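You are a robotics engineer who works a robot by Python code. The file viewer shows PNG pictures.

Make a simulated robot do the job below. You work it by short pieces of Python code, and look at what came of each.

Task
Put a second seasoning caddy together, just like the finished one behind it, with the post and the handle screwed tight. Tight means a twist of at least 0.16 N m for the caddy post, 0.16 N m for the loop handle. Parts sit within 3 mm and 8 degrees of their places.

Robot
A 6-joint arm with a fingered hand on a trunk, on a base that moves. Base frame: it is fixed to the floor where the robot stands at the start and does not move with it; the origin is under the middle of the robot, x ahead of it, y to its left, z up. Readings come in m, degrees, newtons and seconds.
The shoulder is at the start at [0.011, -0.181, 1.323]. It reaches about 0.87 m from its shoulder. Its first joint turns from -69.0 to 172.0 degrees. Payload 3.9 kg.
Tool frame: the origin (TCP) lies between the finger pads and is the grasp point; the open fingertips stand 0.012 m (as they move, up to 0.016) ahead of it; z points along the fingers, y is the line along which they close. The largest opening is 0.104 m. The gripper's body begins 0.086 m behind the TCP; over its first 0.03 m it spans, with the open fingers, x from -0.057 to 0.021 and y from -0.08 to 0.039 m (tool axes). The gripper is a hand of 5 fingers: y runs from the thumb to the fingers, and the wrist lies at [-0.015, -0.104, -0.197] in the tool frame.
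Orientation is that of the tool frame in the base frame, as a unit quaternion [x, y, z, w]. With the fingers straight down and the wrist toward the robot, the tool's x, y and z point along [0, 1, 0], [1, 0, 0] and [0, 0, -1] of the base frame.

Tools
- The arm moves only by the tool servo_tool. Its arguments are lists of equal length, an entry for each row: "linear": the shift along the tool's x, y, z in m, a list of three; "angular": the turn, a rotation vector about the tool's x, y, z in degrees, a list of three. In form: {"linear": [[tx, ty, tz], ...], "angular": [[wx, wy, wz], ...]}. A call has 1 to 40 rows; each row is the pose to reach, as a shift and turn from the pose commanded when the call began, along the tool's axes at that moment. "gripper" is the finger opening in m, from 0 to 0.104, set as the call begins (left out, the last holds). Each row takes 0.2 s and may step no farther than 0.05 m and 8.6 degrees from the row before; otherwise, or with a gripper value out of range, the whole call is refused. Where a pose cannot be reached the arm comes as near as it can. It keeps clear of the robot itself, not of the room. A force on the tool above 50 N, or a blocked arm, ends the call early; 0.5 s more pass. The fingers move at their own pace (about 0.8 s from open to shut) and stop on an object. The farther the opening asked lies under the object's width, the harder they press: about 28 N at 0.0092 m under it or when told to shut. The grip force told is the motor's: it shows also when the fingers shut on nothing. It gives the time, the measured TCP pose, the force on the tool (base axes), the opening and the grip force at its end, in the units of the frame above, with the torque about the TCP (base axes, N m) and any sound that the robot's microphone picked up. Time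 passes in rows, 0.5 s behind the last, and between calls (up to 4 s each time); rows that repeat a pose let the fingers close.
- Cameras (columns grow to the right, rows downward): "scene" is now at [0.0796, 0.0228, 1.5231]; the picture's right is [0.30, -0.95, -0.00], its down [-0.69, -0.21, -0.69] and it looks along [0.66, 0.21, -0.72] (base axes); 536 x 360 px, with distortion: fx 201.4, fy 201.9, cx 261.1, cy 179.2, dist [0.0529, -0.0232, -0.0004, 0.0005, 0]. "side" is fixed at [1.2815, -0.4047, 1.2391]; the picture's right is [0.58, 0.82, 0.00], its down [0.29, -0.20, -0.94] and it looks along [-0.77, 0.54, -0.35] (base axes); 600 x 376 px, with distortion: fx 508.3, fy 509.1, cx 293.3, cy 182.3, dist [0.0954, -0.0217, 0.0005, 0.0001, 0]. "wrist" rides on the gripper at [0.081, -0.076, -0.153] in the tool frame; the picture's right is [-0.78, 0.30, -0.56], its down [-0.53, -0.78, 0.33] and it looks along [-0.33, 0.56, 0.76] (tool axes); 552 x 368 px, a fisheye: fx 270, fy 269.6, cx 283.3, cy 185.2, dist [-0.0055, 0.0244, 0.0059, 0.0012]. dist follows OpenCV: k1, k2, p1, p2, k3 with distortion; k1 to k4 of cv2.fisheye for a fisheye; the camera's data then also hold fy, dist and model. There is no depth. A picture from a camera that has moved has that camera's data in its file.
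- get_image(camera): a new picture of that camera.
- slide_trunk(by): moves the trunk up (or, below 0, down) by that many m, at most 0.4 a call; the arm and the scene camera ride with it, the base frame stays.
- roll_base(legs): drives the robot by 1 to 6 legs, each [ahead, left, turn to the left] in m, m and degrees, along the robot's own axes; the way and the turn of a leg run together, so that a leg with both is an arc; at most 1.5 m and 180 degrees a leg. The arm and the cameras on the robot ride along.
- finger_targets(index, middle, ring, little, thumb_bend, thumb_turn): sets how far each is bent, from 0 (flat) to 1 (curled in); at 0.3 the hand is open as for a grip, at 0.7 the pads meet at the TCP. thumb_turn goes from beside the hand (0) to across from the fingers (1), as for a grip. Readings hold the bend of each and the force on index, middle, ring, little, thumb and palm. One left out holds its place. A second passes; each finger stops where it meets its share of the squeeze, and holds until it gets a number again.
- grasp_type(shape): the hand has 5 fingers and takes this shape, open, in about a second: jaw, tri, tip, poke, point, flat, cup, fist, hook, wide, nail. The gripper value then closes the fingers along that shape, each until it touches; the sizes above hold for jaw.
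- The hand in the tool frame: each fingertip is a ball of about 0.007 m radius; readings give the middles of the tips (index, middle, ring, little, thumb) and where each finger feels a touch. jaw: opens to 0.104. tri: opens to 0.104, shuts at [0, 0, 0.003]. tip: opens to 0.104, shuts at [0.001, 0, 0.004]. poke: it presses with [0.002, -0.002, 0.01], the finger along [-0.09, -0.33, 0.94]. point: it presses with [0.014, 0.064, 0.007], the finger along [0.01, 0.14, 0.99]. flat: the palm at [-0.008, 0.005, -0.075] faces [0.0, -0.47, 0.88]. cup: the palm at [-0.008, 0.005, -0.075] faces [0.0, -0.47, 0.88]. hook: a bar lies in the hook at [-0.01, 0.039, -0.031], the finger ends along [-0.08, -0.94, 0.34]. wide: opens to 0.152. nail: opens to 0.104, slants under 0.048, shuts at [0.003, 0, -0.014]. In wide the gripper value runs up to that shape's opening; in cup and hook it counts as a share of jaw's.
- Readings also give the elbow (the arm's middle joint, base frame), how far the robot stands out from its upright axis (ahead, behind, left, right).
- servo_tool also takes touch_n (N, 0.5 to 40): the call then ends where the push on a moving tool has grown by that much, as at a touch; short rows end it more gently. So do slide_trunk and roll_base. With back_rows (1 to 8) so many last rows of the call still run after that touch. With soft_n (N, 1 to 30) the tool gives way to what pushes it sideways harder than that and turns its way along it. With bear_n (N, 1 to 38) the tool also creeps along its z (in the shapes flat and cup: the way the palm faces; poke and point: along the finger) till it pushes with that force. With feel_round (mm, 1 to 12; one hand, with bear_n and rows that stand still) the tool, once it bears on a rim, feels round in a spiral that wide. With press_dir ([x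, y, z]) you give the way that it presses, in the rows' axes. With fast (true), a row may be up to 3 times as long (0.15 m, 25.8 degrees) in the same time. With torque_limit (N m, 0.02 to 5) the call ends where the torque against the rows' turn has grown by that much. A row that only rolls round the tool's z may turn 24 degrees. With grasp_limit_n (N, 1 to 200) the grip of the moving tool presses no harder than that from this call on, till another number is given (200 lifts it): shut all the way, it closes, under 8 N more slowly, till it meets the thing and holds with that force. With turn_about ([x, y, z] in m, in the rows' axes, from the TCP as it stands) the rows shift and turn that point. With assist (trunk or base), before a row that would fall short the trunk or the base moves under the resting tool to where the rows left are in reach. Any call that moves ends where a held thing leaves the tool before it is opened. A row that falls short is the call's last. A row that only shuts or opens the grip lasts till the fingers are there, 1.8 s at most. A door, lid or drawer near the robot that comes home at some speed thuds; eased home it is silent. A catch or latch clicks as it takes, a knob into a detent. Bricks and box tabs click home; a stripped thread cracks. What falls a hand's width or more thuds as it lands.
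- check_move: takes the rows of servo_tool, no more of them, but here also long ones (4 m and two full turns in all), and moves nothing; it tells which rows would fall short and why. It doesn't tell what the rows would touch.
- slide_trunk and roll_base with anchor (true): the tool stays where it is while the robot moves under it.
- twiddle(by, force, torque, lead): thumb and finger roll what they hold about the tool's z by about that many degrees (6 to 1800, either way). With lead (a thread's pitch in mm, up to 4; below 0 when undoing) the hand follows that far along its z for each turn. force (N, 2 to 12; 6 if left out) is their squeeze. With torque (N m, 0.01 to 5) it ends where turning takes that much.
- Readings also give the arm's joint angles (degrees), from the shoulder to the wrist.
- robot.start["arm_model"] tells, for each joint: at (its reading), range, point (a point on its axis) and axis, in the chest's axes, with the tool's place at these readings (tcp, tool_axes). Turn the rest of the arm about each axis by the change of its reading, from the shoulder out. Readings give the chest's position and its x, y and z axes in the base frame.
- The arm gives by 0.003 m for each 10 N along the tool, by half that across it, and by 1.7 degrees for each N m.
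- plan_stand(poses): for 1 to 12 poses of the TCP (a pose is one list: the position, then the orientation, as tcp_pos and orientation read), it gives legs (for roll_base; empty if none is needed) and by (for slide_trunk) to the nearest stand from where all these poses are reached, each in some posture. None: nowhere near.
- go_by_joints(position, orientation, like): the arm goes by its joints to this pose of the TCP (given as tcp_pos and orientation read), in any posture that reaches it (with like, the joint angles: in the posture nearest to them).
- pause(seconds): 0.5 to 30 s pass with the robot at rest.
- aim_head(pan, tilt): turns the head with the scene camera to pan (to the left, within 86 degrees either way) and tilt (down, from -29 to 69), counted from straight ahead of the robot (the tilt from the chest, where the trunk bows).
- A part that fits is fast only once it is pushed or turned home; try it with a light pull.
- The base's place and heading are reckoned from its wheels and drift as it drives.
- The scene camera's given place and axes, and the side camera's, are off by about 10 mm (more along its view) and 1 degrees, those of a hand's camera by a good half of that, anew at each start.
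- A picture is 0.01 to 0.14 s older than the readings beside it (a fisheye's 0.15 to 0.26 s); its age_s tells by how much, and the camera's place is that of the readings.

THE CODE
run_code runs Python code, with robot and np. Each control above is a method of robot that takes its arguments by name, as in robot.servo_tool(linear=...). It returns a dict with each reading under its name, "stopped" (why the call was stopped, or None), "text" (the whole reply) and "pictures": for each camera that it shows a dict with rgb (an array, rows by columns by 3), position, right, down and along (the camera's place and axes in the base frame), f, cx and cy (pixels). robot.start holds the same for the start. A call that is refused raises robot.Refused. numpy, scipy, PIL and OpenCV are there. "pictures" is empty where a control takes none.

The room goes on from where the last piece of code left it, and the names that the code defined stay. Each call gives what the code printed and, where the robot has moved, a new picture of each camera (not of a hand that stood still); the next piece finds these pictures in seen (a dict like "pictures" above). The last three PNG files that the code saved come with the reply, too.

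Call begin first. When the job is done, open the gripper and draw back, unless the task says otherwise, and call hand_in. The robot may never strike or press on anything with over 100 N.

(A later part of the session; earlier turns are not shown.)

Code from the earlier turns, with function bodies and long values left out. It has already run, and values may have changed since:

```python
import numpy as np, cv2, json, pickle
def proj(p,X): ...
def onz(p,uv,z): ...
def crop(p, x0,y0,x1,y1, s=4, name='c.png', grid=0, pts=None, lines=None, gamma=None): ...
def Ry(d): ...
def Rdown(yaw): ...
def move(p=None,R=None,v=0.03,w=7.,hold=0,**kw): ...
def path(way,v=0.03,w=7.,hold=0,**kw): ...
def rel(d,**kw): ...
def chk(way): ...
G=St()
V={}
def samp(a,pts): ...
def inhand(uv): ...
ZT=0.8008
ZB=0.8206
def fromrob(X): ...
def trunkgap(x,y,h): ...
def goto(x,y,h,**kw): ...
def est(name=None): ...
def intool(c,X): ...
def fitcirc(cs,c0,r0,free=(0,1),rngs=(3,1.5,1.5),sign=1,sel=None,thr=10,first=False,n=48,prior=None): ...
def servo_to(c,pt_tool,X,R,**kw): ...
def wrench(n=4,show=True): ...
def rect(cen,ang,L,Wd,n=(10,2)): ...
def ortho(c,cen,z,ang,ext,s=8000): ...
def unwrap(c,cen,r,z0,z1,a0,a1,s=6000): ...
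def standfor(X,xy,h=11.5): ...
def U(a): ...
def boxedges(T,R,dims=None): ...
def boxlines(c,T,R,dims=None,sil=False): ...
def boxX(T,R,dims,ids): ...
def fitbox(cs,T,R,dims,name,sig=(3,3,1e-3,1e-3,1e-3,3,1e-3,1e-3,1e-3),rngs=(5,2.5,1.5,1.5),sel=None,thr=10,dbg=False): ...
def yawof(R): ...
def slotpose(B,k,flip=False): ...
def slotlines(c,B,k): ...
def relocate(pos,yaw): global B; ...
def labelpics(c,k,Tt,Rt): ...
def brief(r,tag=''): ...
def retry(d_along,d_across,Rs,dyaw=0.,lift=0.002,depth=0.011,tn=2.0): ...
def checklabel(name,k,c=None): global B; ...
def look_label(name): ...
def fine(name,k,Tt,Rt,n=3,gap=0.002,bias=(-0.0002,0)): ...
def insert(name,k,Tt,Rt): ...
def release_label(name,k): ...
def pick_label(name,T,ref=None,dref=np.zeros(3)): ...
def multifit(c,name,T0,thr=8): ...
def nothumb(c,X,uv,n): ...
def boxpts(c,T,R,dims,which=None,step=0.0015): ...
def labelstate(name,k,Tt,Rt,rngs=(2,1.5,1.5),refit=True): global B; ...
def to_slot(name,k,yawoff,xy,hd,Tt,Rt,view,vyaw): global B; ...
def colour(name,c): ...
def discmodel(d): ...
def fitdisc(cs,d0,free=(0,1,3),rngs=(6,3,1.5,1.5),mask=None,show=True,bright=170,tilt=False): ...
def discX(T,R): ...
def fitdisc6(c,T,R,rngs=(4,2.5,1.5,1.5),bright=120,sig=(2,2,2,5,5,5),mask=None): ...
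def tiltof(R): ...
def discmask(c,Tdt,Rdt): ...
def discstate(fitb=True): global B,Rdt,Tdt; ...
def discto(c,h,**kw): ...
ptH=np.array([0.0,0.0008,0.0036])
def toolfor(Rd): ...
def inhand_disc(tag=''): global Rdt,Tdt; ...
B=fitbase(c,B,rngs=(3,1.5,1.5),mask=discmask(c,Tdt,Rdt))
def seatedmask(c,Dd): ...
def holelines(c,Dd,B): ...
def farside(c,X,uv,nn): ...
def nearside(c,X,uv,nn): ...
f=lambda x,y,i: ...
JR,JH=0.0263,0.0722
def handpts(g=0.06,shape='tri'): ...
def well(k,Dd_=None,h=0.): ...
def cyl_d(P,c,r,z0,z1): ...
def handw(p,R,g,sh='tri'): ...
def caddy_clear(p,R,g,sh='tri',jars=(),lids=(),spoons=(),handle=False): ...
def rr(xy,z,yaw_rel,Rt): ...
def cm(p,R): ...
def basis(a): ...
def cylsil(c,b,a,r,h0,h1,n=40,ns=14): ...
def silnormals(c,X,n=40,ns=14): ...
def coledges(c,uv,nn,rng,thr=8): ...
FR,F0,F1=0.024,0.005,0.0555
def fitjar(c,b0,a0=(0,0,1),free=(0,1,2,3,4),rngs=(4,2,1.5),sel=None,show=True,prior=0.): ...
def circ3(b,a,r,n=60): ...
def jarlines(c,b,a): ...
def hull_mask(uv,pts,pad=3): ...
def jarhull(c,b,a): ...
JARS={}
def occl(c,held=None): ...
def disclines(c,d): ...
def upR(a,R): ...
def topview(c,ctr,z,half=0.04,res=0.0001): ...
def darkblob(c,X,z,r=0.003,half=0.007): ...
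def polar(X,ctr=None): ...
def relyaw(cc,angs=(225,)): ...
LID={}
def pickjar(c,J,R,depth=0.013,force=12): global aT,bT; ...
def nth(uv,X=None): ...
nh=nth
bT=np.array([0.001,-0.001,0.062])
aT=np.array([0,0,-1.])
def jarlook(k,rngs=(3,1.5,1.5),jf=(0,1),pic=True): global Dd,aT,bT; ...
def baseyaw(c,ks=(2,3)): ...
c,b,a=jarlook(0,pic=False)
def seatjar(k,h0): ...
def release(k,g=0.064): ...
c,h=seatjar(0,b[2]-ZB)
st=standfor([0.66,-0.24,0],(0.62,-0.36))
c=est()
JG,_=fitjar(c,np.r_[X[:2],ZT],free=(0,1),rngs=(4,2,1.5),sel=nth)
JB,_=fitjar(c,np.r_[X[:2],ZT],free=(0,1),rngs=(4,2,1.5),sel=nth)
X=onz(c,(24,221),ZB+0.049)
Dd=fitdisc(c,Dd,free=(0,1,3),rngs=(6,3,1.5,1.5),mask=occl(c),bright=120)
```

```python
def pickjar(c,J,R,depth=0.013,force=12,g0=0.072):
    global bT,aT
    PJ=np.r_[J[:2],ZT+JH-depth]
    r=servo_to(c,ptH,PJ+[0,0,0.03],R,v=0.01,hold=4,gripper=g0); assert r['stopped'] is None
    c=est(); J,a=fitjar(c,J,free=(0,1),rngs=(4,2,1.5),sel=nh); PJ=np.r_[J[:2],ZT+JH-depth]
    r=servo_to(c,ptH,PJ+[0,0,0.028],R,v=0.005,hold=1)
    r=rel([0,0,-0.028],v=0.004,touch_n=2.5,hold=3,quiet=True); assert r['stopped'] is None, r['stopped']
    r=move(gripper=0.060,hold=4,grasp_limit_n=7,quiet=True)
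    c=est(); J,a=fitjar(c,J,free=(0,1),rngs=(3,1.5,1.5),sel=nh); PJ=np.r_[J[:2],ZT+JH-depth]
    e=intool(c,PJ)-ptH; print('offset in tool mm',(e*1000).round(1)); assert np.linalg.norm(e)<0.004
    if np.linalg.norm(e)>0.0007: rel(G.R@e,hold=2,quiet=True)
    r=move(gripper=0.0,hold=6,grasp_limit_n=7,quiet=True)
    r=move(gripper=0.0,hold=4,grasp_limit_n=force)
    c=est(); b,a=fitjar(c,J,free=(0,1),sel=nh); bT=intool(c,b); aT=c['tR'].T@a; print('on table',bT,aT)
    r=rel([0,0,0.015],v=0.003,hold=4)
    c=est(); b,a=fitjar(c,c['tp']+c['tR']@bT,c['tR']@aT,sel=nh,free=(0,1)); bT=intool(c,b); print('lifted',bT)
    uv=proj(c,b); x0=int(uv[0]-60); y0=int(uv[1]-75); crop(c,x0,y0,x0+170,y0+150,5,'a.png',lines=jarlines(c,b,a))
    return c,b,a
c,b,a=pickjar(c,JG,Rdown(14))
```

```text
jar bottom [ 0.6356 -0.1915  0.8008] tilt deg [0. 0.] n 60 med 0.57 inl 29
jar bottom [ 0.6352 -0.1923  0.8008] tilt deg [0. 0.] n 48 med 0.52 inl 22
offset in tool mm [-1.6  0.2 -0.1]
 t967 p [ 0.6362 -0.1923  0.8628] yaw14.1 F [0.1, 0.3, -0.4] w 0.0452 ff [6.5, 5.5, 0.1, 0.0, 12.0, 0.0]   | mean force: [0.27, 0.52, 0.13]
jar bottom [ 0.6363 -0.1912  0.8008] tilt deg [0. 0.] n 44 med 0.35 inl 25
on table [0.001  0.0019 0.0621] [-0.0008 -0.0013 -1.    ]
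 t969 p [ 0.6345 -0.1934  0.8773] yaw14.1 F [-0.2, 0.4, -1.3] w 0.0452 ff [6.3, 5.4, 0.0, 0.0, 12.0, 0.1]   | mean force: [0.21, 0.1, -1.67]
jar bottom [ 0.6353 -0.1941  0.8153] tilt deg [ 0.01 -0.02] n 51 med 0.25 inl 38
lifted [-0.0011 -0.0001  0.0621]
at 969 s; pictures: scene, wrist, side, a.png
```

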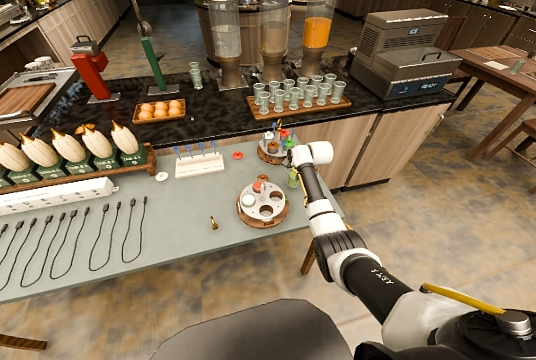

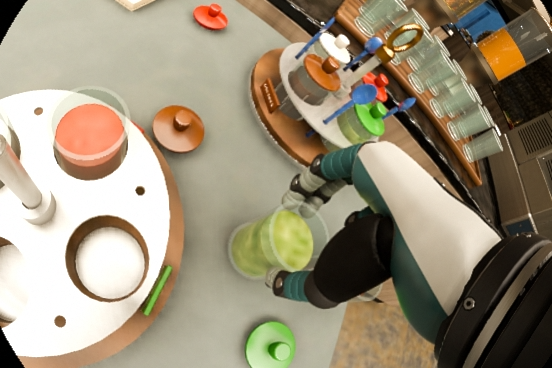

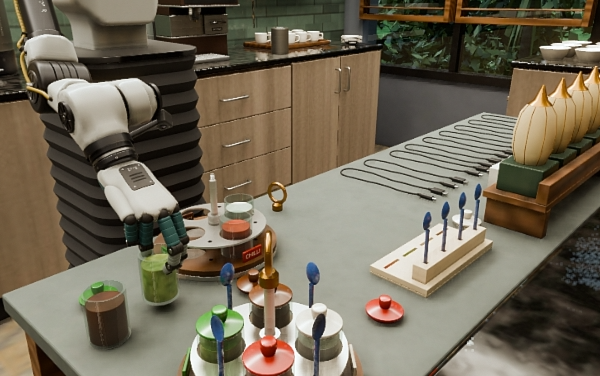

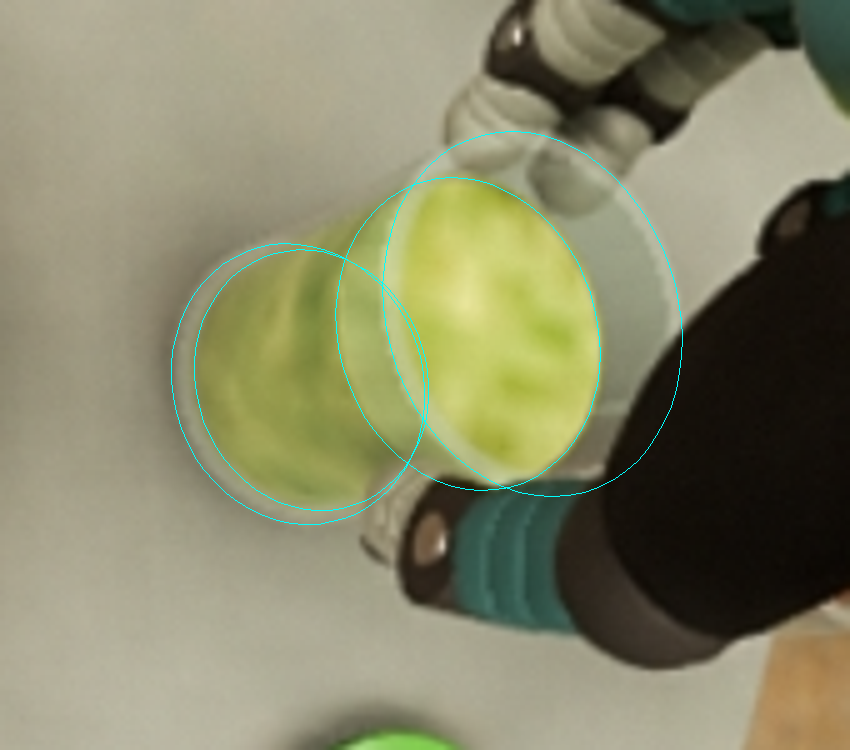

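```python
CHROMA=True
def coledges(c,uv,nn,rng,thr=8):
    im=c['rgb'].astype(float)
    if CHROMA: im=(im-im.mean(2,keepdims=True))*2+0.15*im
    s=np.arange(-rng-1,rng+1.01,0.25); off=np.zeros(len(uv)); ok=np.zeros(len(uv),bool)
    for i in range(len(uv)):
        pr=samp(im,uv[i]+s[:,None]*nn[i]); g=np.linalg.norm(pr[4:]-pr[:-4],axis=1); ss=s[2:-2]
        j=int(np.argmax(g*np.exp(-0.5*(ss/(rng*1.2))**2)))
        if g[j]>thr and 0<j<len(g)-1:
            w=np.clip(g[max(0,j-3):j+4]-0.7*g[j],0,None); off[i]=(w*ss[max(0,j-3):j+4]).sum()/w.sum(); ok[i]=True
    return off,ok
b,a=fitjar(c,c['tp']+c['tR']@bT,c['tR']@aT,sel=nh,free=(0,1)); bT=intool(c,b); print(bT)
RP=Rdown(4)
r=path([(np.r_[G.p[:2],0.95],G.R),(np.r_[fromrob([0.54,-0.36,0])[:2],1.03],RP)],v=0.015,w=4,hold=1)
st=standfor(well(3),(0.55,-0.33)); print(st,trunkgap(*st))
goto(*st); move(hold=3,quiet=True)
c=est(); b,a=fitjar(c,c['tp']+c['tR']@bT,c['tR']@aT,sel=nh,free=(0,1)); print(intool(c,b))
Dd=fitdisc(c,Dd,free=(0,1,3),rngs=(10,5,2,1.5),mask=occl(c,jarhull(c,b,a)),bright=120)
crop(c,40,100,340,330,3,'a.png',lines=jarlines(c,b,a)+disclines(c,Dd))
```

```text
jar bottom [ 0.6354 -0.1943  0.8153] tilt deg [ 0.01 -0.02] n 51 med 0.08 inl 51
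[-0.0013  0.      0.0621]
 t973 p [ 0.5772 -0.2676  1.0298] yaw4.4 F [-0.2, 0.4, -1.3] w 0.0447 ff [6.2, 5.5, 0.0, 0.0, 11.6, 0.0]  
(np.float64(-0.062045519881920086), np.float64(0.10699497819264348), 11.5) 0.27389437358037416
roll t974 p [ 0.5381 -0.134   1.0307] yaw5.1 F [-0.2, 0.0, -1.4] w 0.0447 ff [6.2, 5.4, 0.1, 0.0, 11.6, 0.0]  
  base [-0.0649, 0.1097, 11.8] q [26.6, 23.7, 0.0, 101.1, 19.2, -90.2, 9.8]
jar bottom [ 0.5385 -0.1361  0.9679] tilt deg [ 0.   -0.26] n 51 med 0.08 inl 48
[-0.0014 -0.0001  0.0621]
disc [ 0.5308 -0.0492  0.8531 11.5031  0.0561  0.0275  0.0901] n 142 med 0.18 inl 136
at 975 s; pictures: scene, wrist, side, a.png
```

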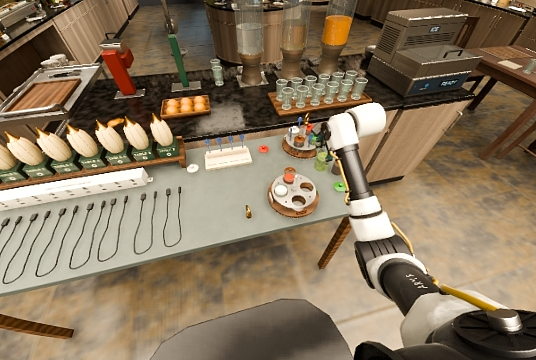

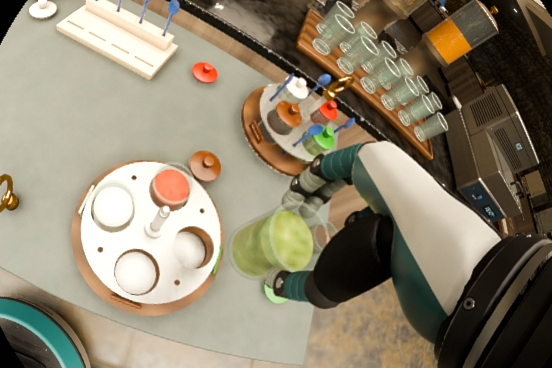

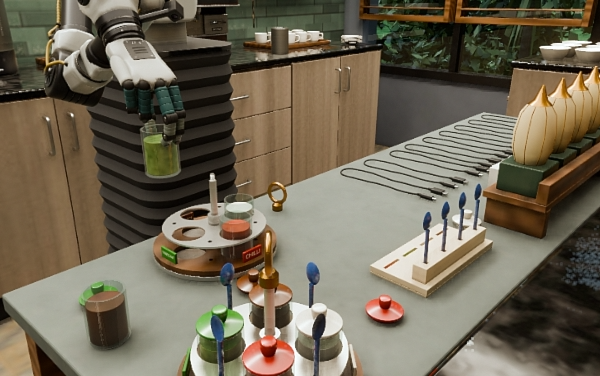

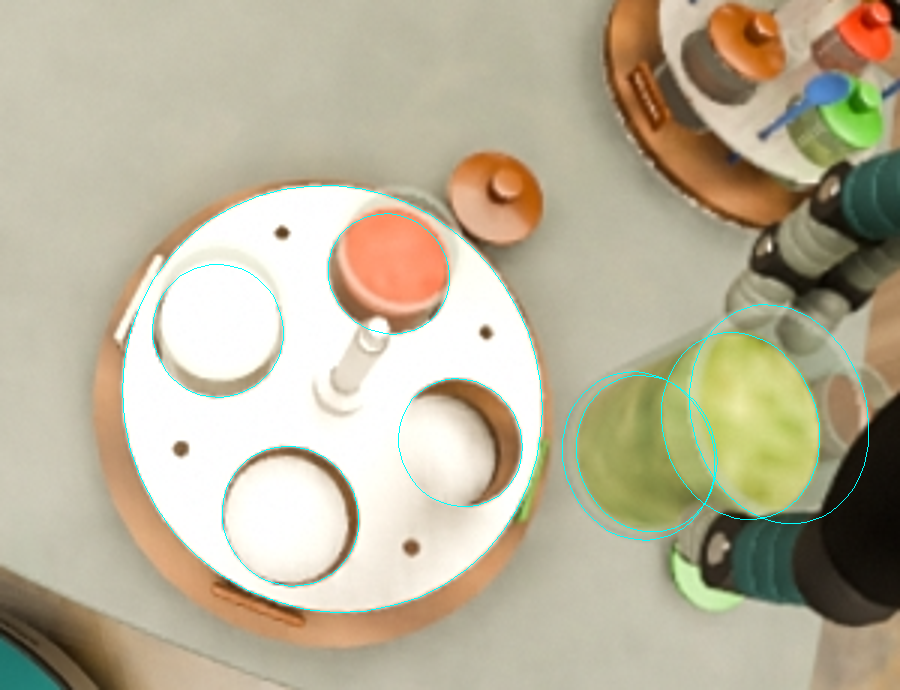

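```python
def hoverjar(c,k,RP,h1=0.14):
    global bT
    r=servo_to(c,bT,well(k,h=h1),RP,v=0.008,hold=1)
    r=rel([0,0,0.053-h1],v=0.008,touch_n=3,hold=1); assert r['stopped'] is None
    r=move(hold=4,quiet=True)
    c,b,a=jarlook(k,rngs=(5,3,1.5,1.5)); bT=intool(c,b)
    r=servo_to(c,bT,well(k,h=0.038),RP,v=0.003,hold=5)
    c,b,a=jarlook(k); d=well(k)-b; d[2]=0
    if np.linalg.norm(d)>0.0004:
        rel(d,hold=4,quiet=True); c,b,a=jarlook(k)
    return c,b,a
c,b,a=hoverjar(c,3,RP)
if np.hypot(*(b-well(3))[:2])<0.0009:
    r=rel([0,0,-0.012],v=0.001,touch_n=2,hold=1); r=move(hold=3)
    c,b,a=jarlook(3); print(baseyaw(c,(2,)))
```

```text
t981 p [ 0.5417 -0.1033  0.9363] yaw3.9 F [0.5, 0.7, -0.5] w 0.0447 ff [6.0, 5.4, 0.0, 0.1, 11.3, 0.1]  
jar bottom [ 0.5407 -0.1043  0.8746] tilt deg [0.12 0.16] n 51 med 0.12 inl 46
disc [ 0.5299 -0.0504  0.8531 11.3959  0.0561  0.0275  0.0901] n 106 med 0.23 inl 91
bT now [-0.0011 -0.0002  0.0621] bottom-well mm [-0.2  0.9 54. ]
jar bottom [ 0.5402 -0.1058  0.8594] tilt deg [-0.21  0.16] n 51 med 0.15 inl 44
disc [ 0.53   -0.0502  0.8531 11.2511  0.0561  0.0275  0.0901] n 100 med 0.24 inl 93
bT now [-0.001  -0.0003  0.0621] bottom-well mm [-0.7 -0.7 38.8]
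jar bottom [ 0.5419 -0.1037  0.8589] tilt deg [-0.2   0.14] n 51 med 0.14 inl 46
disc [ 0.5304 -0.0494  0.8531 11.2616  0.0561  0.0275  0.0901] n 103 med 0.16 inl 96
bT now [-0.0011 -0.0002  0.0621] bottom-well mm [ 0.6  0.6 38.3]
 t988 p [ 0.5421 -0.1028  0.908 ] yaw4.0 F [-0.4, -0.5, -1.4] w 0.0447 ff [6.0, 5.3, 0.0, 0.0, 11.3, 0.0]  
 t989 p [ 0.5421 -0.1029  0.9082] yaw4.0 F [-0.4, 0.7, -1.2] w 0.0447 ff [6.0, 5.3, 0.0, 0.0, 11.3, 0.0]   | mean force: [-0.04, 0.03, -1.82]
jar bottom [ 0.5414 -0.1046  0.8458] tilt deg [-0.2   0.12] n 50 med 0.14 inl 47
disc [ 0.5301 -0.0501  0.8531 11.1256  0.0561  0.0275  0.0901] n 90 med 0.19 inl 82
bT now [-0.0011 -0.0002  0.0621] bottom-well mm [ 0.5  0.5 25.2]
[(2, (55.6, 191.25), (53, 53, 0.09))]
at 989 s; pictures: scene, wrist, side, a.png, b.png
```

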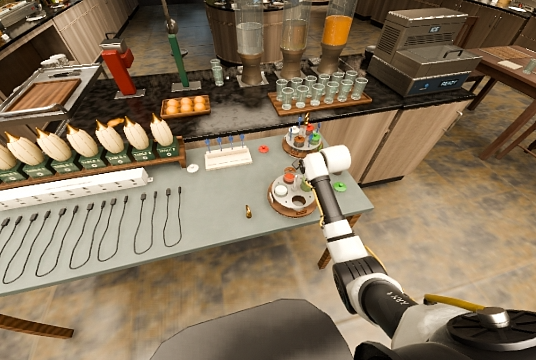

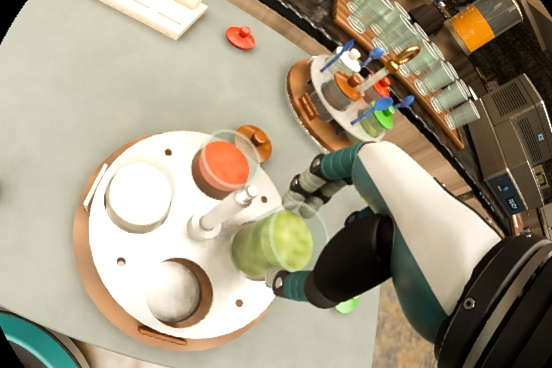

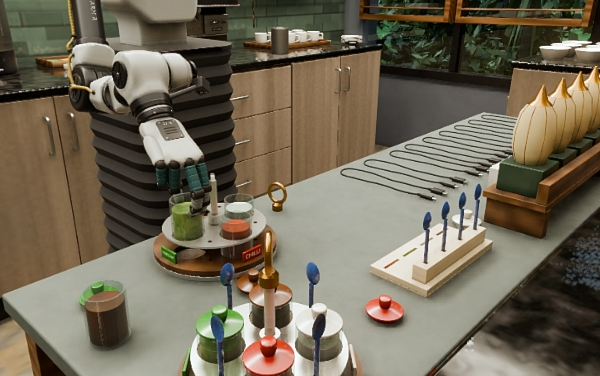

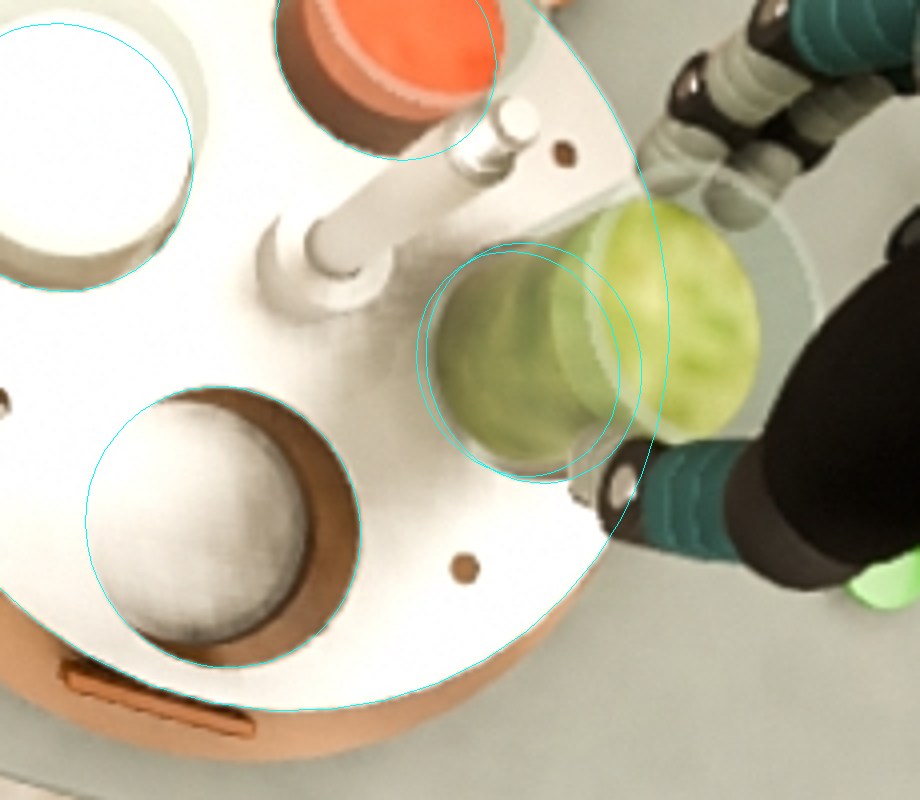

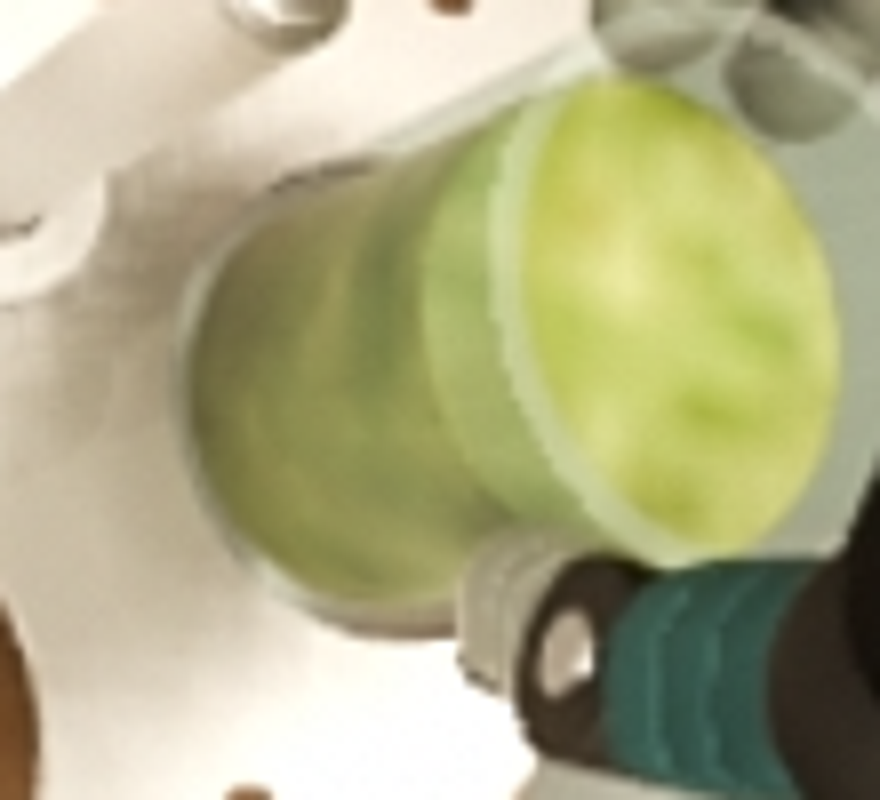

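```python
rel([-0.0003,-0.0003,0],hold=2,quiet=True)
c,h=seatjar(3,b[2]-ZB)
if h<-0.0065:
    release(3); c=est()
    Dd=fitdisc(c,Dd,free=(0,1,3),rngs=(3,1.5,1.5),mask=occl(c),bright=120); print(baseyaw(c,(2,)))
    crop(c,40,110,300,340,4,'a.png')
for t,yrs in ((0,(-90,-80,-70)),(-25,(90,80,70))):
  for yr in yrs:
    print(t,'yawrel',yr,[ (xy,)+tuple(np.round(rr(xy,0.87,yr,Ry(t))[1:],1).tolist()) for xy in [(0.5,-0.3),(0.5,-0.4),(0.56,-0.3),(0.56,-0.4),(0.62,-0.3),(0.62,-0.4)]])
```

```text
t992 p [ 0.5424 -0.1029  0.8869] yaw4.0 F [-0.2, 0.6, -1.6] w 0.0445 ff [6.0, 5.1, 0.0, 0.1, 11.4, 0.0]  
!! err 0.0034 0.4
 t997 p [ 0.5423 -0.1048  0.8729] yaw4.0 F [-1.1, 0.4, -0.5] w 0.0445 ff [6.4, 5.2, 0.1, 0.0, 12.1, 0.1] STOP:stopped in row 20: the force on the tool changed by as much  
 t998 p [ 0.5424 -0.1048  0.8729] yaw4.0 F [-0.5, 0.1, -0.2] w 0.0445 ff [6.3, 5.1, 0.0, 0.0, 12.2, 0.0]   | mean force: [-0.53, 0.62, -0.27]
bottom h mm -9.6
 t1000 p [ 0.5425 -0.1048  0.873 ] yaw4.0 F [0.4, -0.4, -1.3] w 0.054 ff [0.1, 0.0, 0.0, 0.1, 0.0, 0.0]   | mean force: [-0.03, 0.2, -0.37]
 t1004 p [ 0.5419 -0.1051  0.9642] yaw4.0 F [0.2, 0.1, -0.1] w 0.0634 ff [0.2, 0.0, 0.0, 0.0, 0.1, 0.0]   | mean force: [-0.32, -0.13, 0.15]
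disc [ 0.5297 -0.0501  0.8531 11.0881  0.0561  0.0275  0.0901] n 98 med 0.15 inl 98
[(2, (55.6, 191.04), (51, 51, 0.1))]
0 yawrel -90 [((0.5, -0.3), 0.0, 19.0), ((0.5, -0.4), 0.0, 25.0), ((0.56, -0.3), 0.0, 20.0), ((0.56, -0.4), 0.0, 30.0), ((0.62, -0.3), 7.1, 0.0), ((0.62, -0.4), 61.1, 12.0)]
0 yawrel -80 [((0.5, -0.3), 0.0, 19.0), ((0.5, -0.4), 0.0, 29.0), ((0.56, -0.3), 0.1, 20.0), ((0.56, -0.4), 0.0, 30.0), ((0.62, -0.3), 0.0, 18.0), ((0.62, -0.4), 3.2, 0.0)]
0 yawrel -70 [((0.5, -0.3), 0.0, 20.0), ((0.5, -0.4), 0.1, 33.0), ((0.56, -0.3), 0.0, 20.0), ((0.56, -0.4), 0.0, 31.0), ((0.62, -0.3), 0.0, 21.0), ((0.62, -0.4), 0.0, 23.0)]
-25 yawrel 90 [((0.5, -0.3), 0.0, 33.0), ((0.5, -0.4), 0.0, 32.0), ((0.56, -0.3), 0.0, 32.0), ((0.56, -0.4), 0.1, 31.0), ((0.62, -0.3), 0.0, 31.0), ((0.62, -0.4), 45.6, 23.0)]
-25 yawrel 80 [((0.5, -0.3), 0.0, 40.0), ((0.5, -0.4), 0.0, 41.0), ((0.56, -0.3), 0.0, 38.0), ((0.56, -0.4), 0.0, 38.0), ((0.62, -0.3), 0.0, 40.0), ((0.62, -0.4), 21.8, 34.0)]
-25 yawrel 70 [((0.5, -0.3), 0.1, 45.0), ((0.5, -0.4), 0.0, 48.0), ((0.56, -0.3), 0.0, 43.0), ((0.56, -0.4), 0.1, 45.0), ((0.62, -0.3), 0.0, 39.0), ((0.62, -0.4), 0.1, 27.0)]
at 1005 s; pictures: scene, wrist, side, a.png
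```

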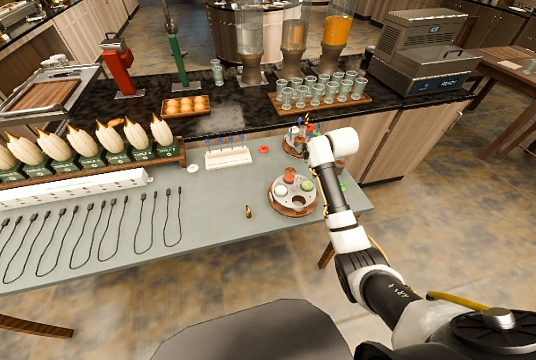

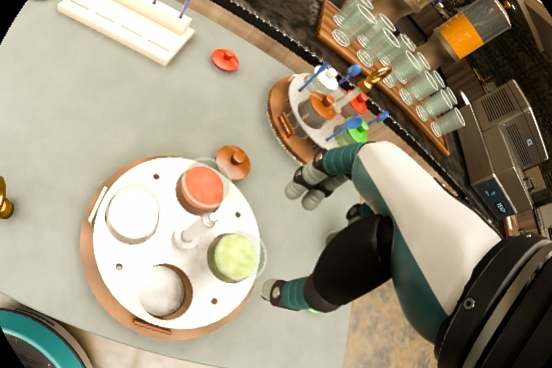

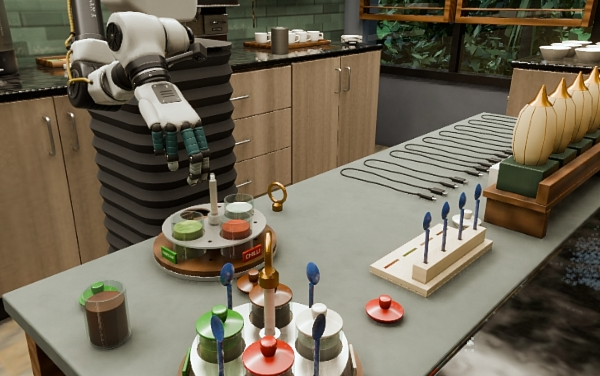

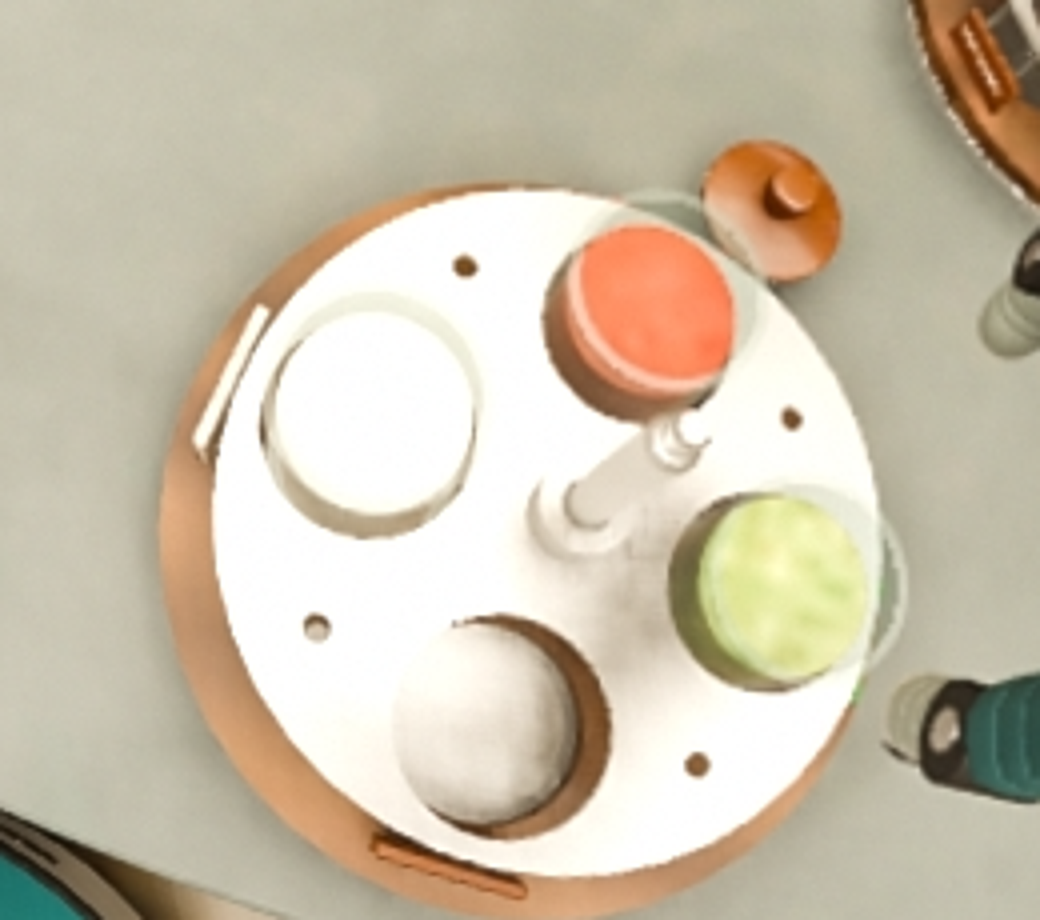

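```python
path([(G.p*[1,1,0]+[0,0,1.04],G.R),(fromrob([0.54,-0.35,1.04]),Rdown(8))],v=0.025,gripper=0.072,quiet=True)
st=standfor(JB,(0.60,-0.35)); print(st,trunkgap(*st))
goto(*st)
r=move(np.r_[JB[:2],0.95],Rdown(8),v=0.02,hold=4)
c=est(); JB,a=fitjar(c,JB,free=(0,1),rngs=(8,4,2,1.5),sel=nth)
crop(c,100,130,400,368,3,'a.png',lines=jarlines(c,JB,a))
```

```text
(np.float64(0.008712105142914983), np.float64(-0.05355348991951628), 11.5) 0.23656544523960776
roll t1008 p [ 0.6081 -0.2902  1.0406] yaw7.9 F [-0.8, 0.1, 0.4] w 0.0717 ff [0.0, 0.0, 0.1, 0.1, 0.0, 0.0]  
  base [0.0144, -0.054, 11.6] q [27.6, 22.8, 0.0, 102.8, 20.4, -92.3, 7.9]
 t1010 p [ 0.6675 -0.2785  0.9519] yaw8.0 F [0.0, 0.0, -0.7] w 0.0717 ff [0.1, 0.1, 0.0, 0.1, 0.0, 0.0]   | mean force: [0.13, -0.19, -0.06]
jar bottom [ 0.6667 -0.2793  0.8008] tilt deg [0. 0.] n 53 med 0.12 inl 42
at 1010 s; pictures: scene, wrist, side, a.png
```

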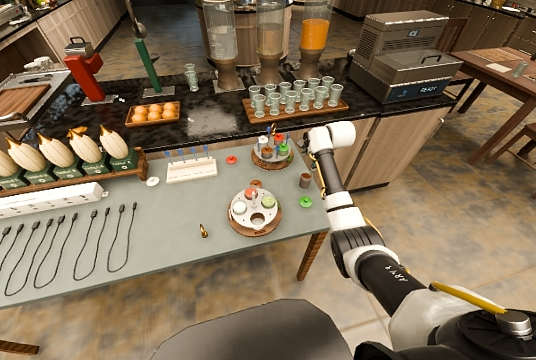

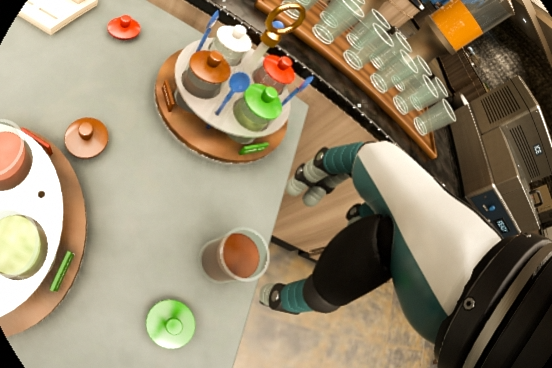

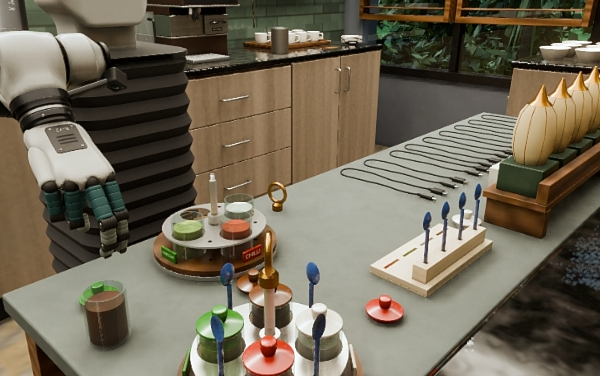

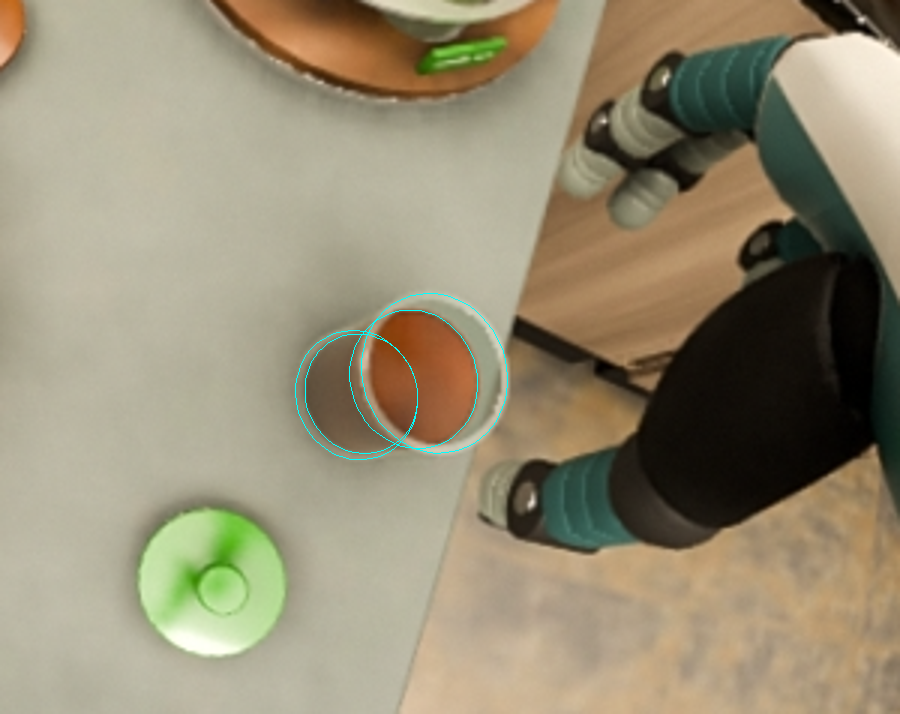

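```python
CHROMA=False
V['bj']=c
JB,a=fitjar(c,JB,free=(0,1),rngs=(2,1.5),sel=nth)
c,b,a=pickjar(c,JB,Rdown(8))
```

```text
jar bottom [ 0.6668 -0.2793  0.8008] tilt deg [0. 0.] n 67 med 0.21 inl 55
jar bottom [ 0.6671 -0.2778  0.8008] tilt deg [0. 0.] n 58 med 0.21 inl 55
jar bottom [ 0.6659 -0.2791  0.8008] tilt deg [0. 0.] n 52 med 0.19 inl 47
offset in tool mm [ 1.3 -0.6  0. ]
 t1021 p [ 0.6641 -0.2786  0.8651] yaw8.0 F [-0.2, 0.8, 0.4] w 0.0446 ff [4.6, 6.1, 0.0, 0.0, 11.6, 0.0]   | mean force: [-0.14, 0.73, -0.01]
jar bottom [ 0.664  -0.2798  0.8008] tilt deg [0. 0.] n 51 med 0.31 inl 35
on table [-0.0013 -0.0002  0.0634] [ 0.0004  0.0018 -1.    ]
 t1023 p [ 0.6637 -0.2793  0.8782] yaw7.9 F [0.0, 0.4, -1.1] w 0.0445 ff [4.5, 6.0, 0.0, 0.1, 11.3, 0.1]   | mean force: [-0.04, -0.14, -1.6]
jar bottom [ 0.6642 -0.2808  0.8144] tilt deg [-0.   -0.03] n 51 med 0.23 inl 42
lifted [-0.0017 -0.0002  0.0634]
at 1023 s; pictures: scene, wrist, side, a.png
```

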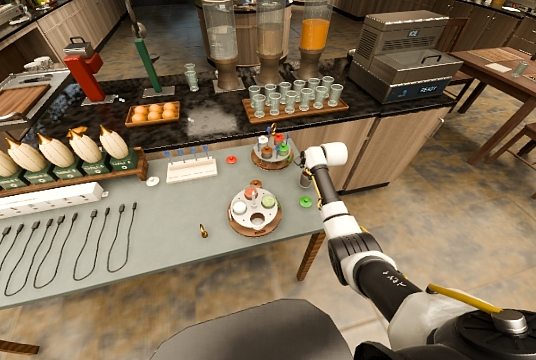

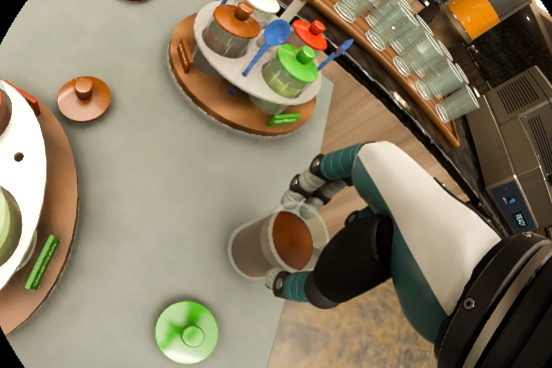

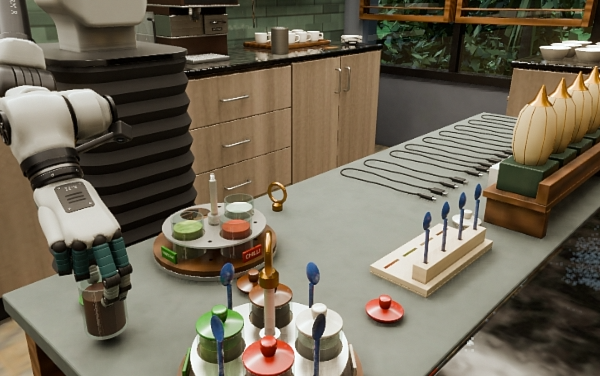

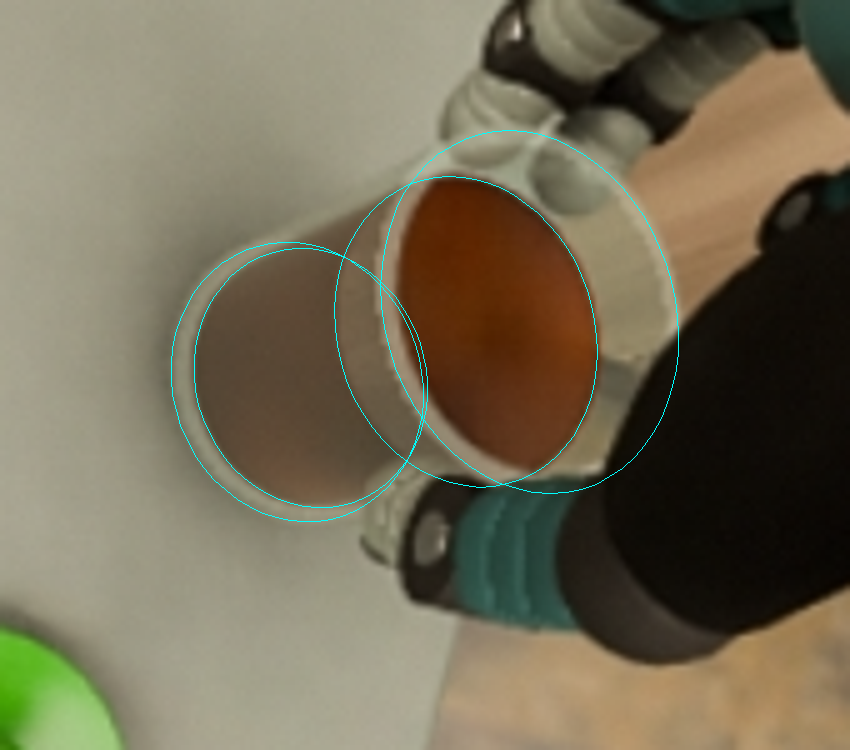

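```python
b,a=fitjar(c,c['tp']+c['tR']@bT,c['tR']@aT,sel=nh,free=(0,1,2)); print(intool(c,b))
bT=(bT+intool(c,b))/2; aT=np.array([0,0,-1.])
r=path([(np.r_[G.p[:2],0.93],G.R),(fromrob([0.54,-0.36,1.04]),G.R)],v=0.015,w=4,hold=1)
st=standfor(well(2),(0.54,-0.37),0.); print(st,trunkgap(*st))
goto(*st)
RP=Rdown(-82)
way=[(np.r_[well(2)[:2]+0.015*U(191)[:2],1.04],RP)]
print(chk(way+[(well(2,h=-0.009)-RP@bT,RP)]))
r=path(way,v=0.012,w=4,hold=4)
c=est(); b,a=fitjar(c,c['tp']+c['tR']@bT,c['tR']@aT,sel=nh,free=(0,1)); print(intool(c,b))
Dd=fitdisc(c,Dd,free=(0,1,3),rngs=(10,5,2,1.5),mask=occl(c,jarhull(c,b,a)),bright=120)
crop(c,40,100,340,330,3,'a.png',lines=jarlines(c,b,a)+disclines(c,Dd))
```

```text
jar bottom [ 0.6635 -0.2803  0.816 ] tilt deg [-0.   -0.03] n 50 med 0.17 inl 46
[-0.0011 -0.0008  0.0618]
 t1026 p [ 0.6165 -0.2966  1.041 ] yaw7.9 F [-0.1, -0.6, -2.4] w 0.0442 ff [4.5, 6.1, 0.0, 0.0, 11.3, 0.0]  
(np.float64(-0.0652751454085797), np.float64(0.30914695906327744), 0.0) 0.22391877658649456
roll t1029 p [ 0.4766 -0.044   1.0409] yaw-3.6 F [-0.9, -1.0, -1.8] w 0.0451 ff [6.6, 6.8, 0.0, 0.1, 12.5, 0.1]  
  base [-0.0684, 0.3137, 0.0] q [28.6, 23.6, 0.0, 100.6, 21.1, -91.2, 6.9]
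(np.float64(0.0), np.float64(8.0), array([ 34.,   5.,   0.,  57., -32., -84.,  81.]))
 t1034 p [ 0.4569 -0.0645  1.0404] yaw-82.1 F [-0.1, 1.3, -1.6] w 0.045 ff [4.6, 5.9, 0.1, 0.0, 11.1, 0.1]   | mean force: [-0.03, 0.09, -1.56]
jar bottom [ 0.4561 -0.0645  0.9776] tilt deg [-0.01 -0.11] n 51 med 0.27 inl 38
[-0.0009 -0.0004  0.0626]
disc [ 0.5321 -0.0446  0.8531 11.5566  0.0561  0.0275  0.0901] n 136 med 0.16 inl 131
at 1034 s; pictures: scene, wrist, side, a.png
```

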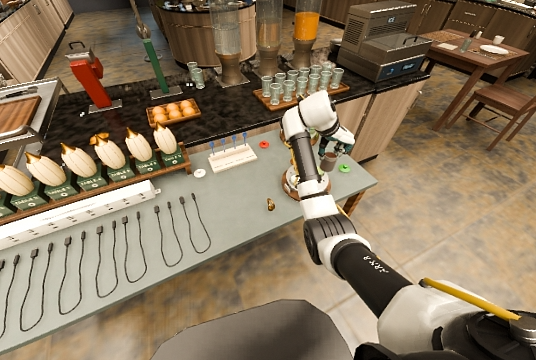

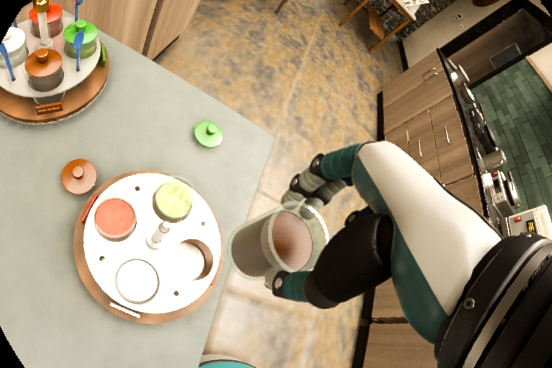

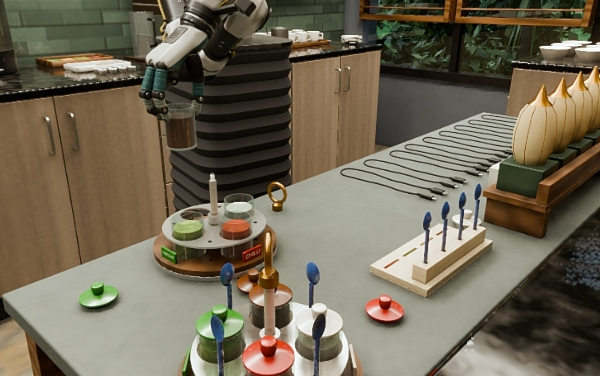

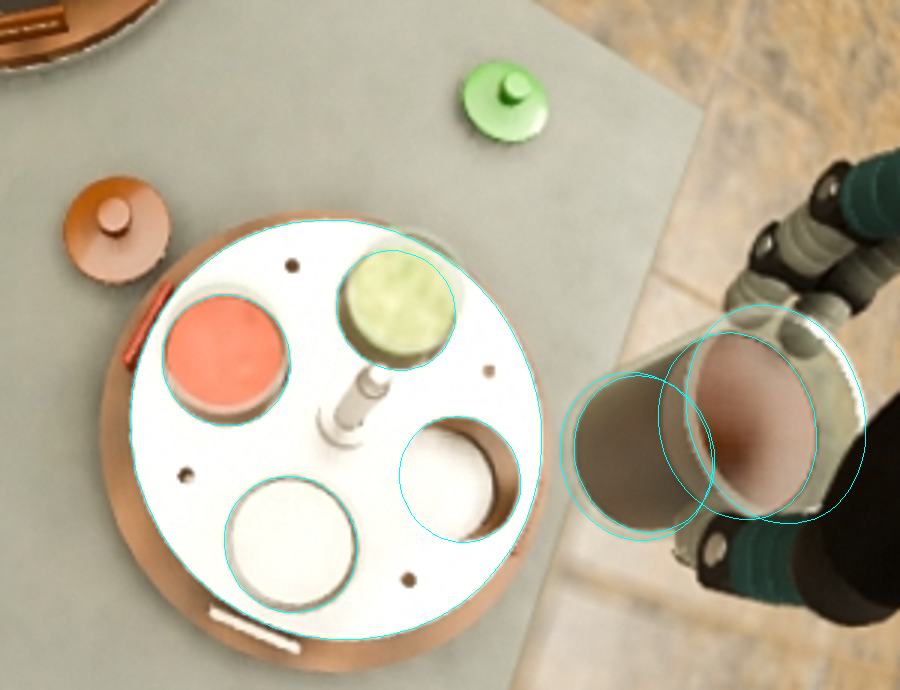

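```python
bT=intool(c,b)
c,b,a=hoverjar(c,2,RP)
if np.hypot(*(b-well(2))[:2])<0.0009:
    r=rel([0,0,-0.012],v=0.001,touch_n=2,hold=1); r=move(hold=3)
    c,b,a=jarlook(2)
```

```text
t1039 p [ 0.4807 -0.0559  0.9355] yaw-82.1 F [0.1, 0.3, -1.5] w 0.0445 ff [5.9, 6.5, 0.0, 0.1, 12.0, 0.0]  
jar bottom [ 0.4786 -0.056   0.8733] tilt deg [-0.06 -0.11] n 49 med 0.21 inl 34
disc [ 0.5322 -0.0456  0.8531 12.0713  0.0561  0.0275  0.0901] n 74 med 0.19 inl 67
bT now [-0.0019 -0.0002  0.0626] bottom-well mm [ 1.2  1.4 52.7]
jar bottom [ 0.478  -0.0579  0.859 ] tilt deg [-0.01 -0.12] n 49 med 0.27 inl 33
disc [ 0.5329 -0.0447  0.8531 11.6313  0.0561  0.0275  0.0901] n 74 med 0.30 inl 51
bT now [-0.0018 -0.0002  0.0626] bottom-well mm [ 0.  -1.9 38.4]
jar bottom [ 0.4776 -0.0569  0.8583] tilt deg [-0.05 -0.06] n 47 med 0.28 inl 33
disc [ 0.5327 -0.0462  0.8531 11.0106  0.0561  0.0275  0.0901] n 72 med 0.30 inl 44
bT now [-0.0019 -0.0002  0.0626] bottom-well mm [-0.1 -0.1 37.7]
 t1046 p [ 0.4799 -0.0558  0.9097] yaw-82.1 F [0.8, 0.6, -1.4] w 0.0445 ff [5.6, 6.3, 0.0, 0.1, 12.0, 0.0]  
 t1047 p [ 0.4798 -0.0556  0.9097] yaw-82.1 F [0.9, 0.2, -1.0] w 0.0446 ff [4.6, 6.4, 0.0, 0.1, 11.8, 0.1]   | mean force: [0.15, -0.12, -1.86]
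jar bottom [ 0.4783 -0.054   0.8467] tilt deg [-0.  -0.1] n 48 med 0.28 inl 30
disc [ 0.533  -0.0448  0.8531 11.0106  0.0561  0.0275  0.0901] n 61 med 0.27 inl 45
bT now [-0.0009 -0.001   0.0626] bottom-well mm [ 0.3  1.5 26.1]
at 1047 s; pictures: scene, wrist, side, a.png, b.png
```

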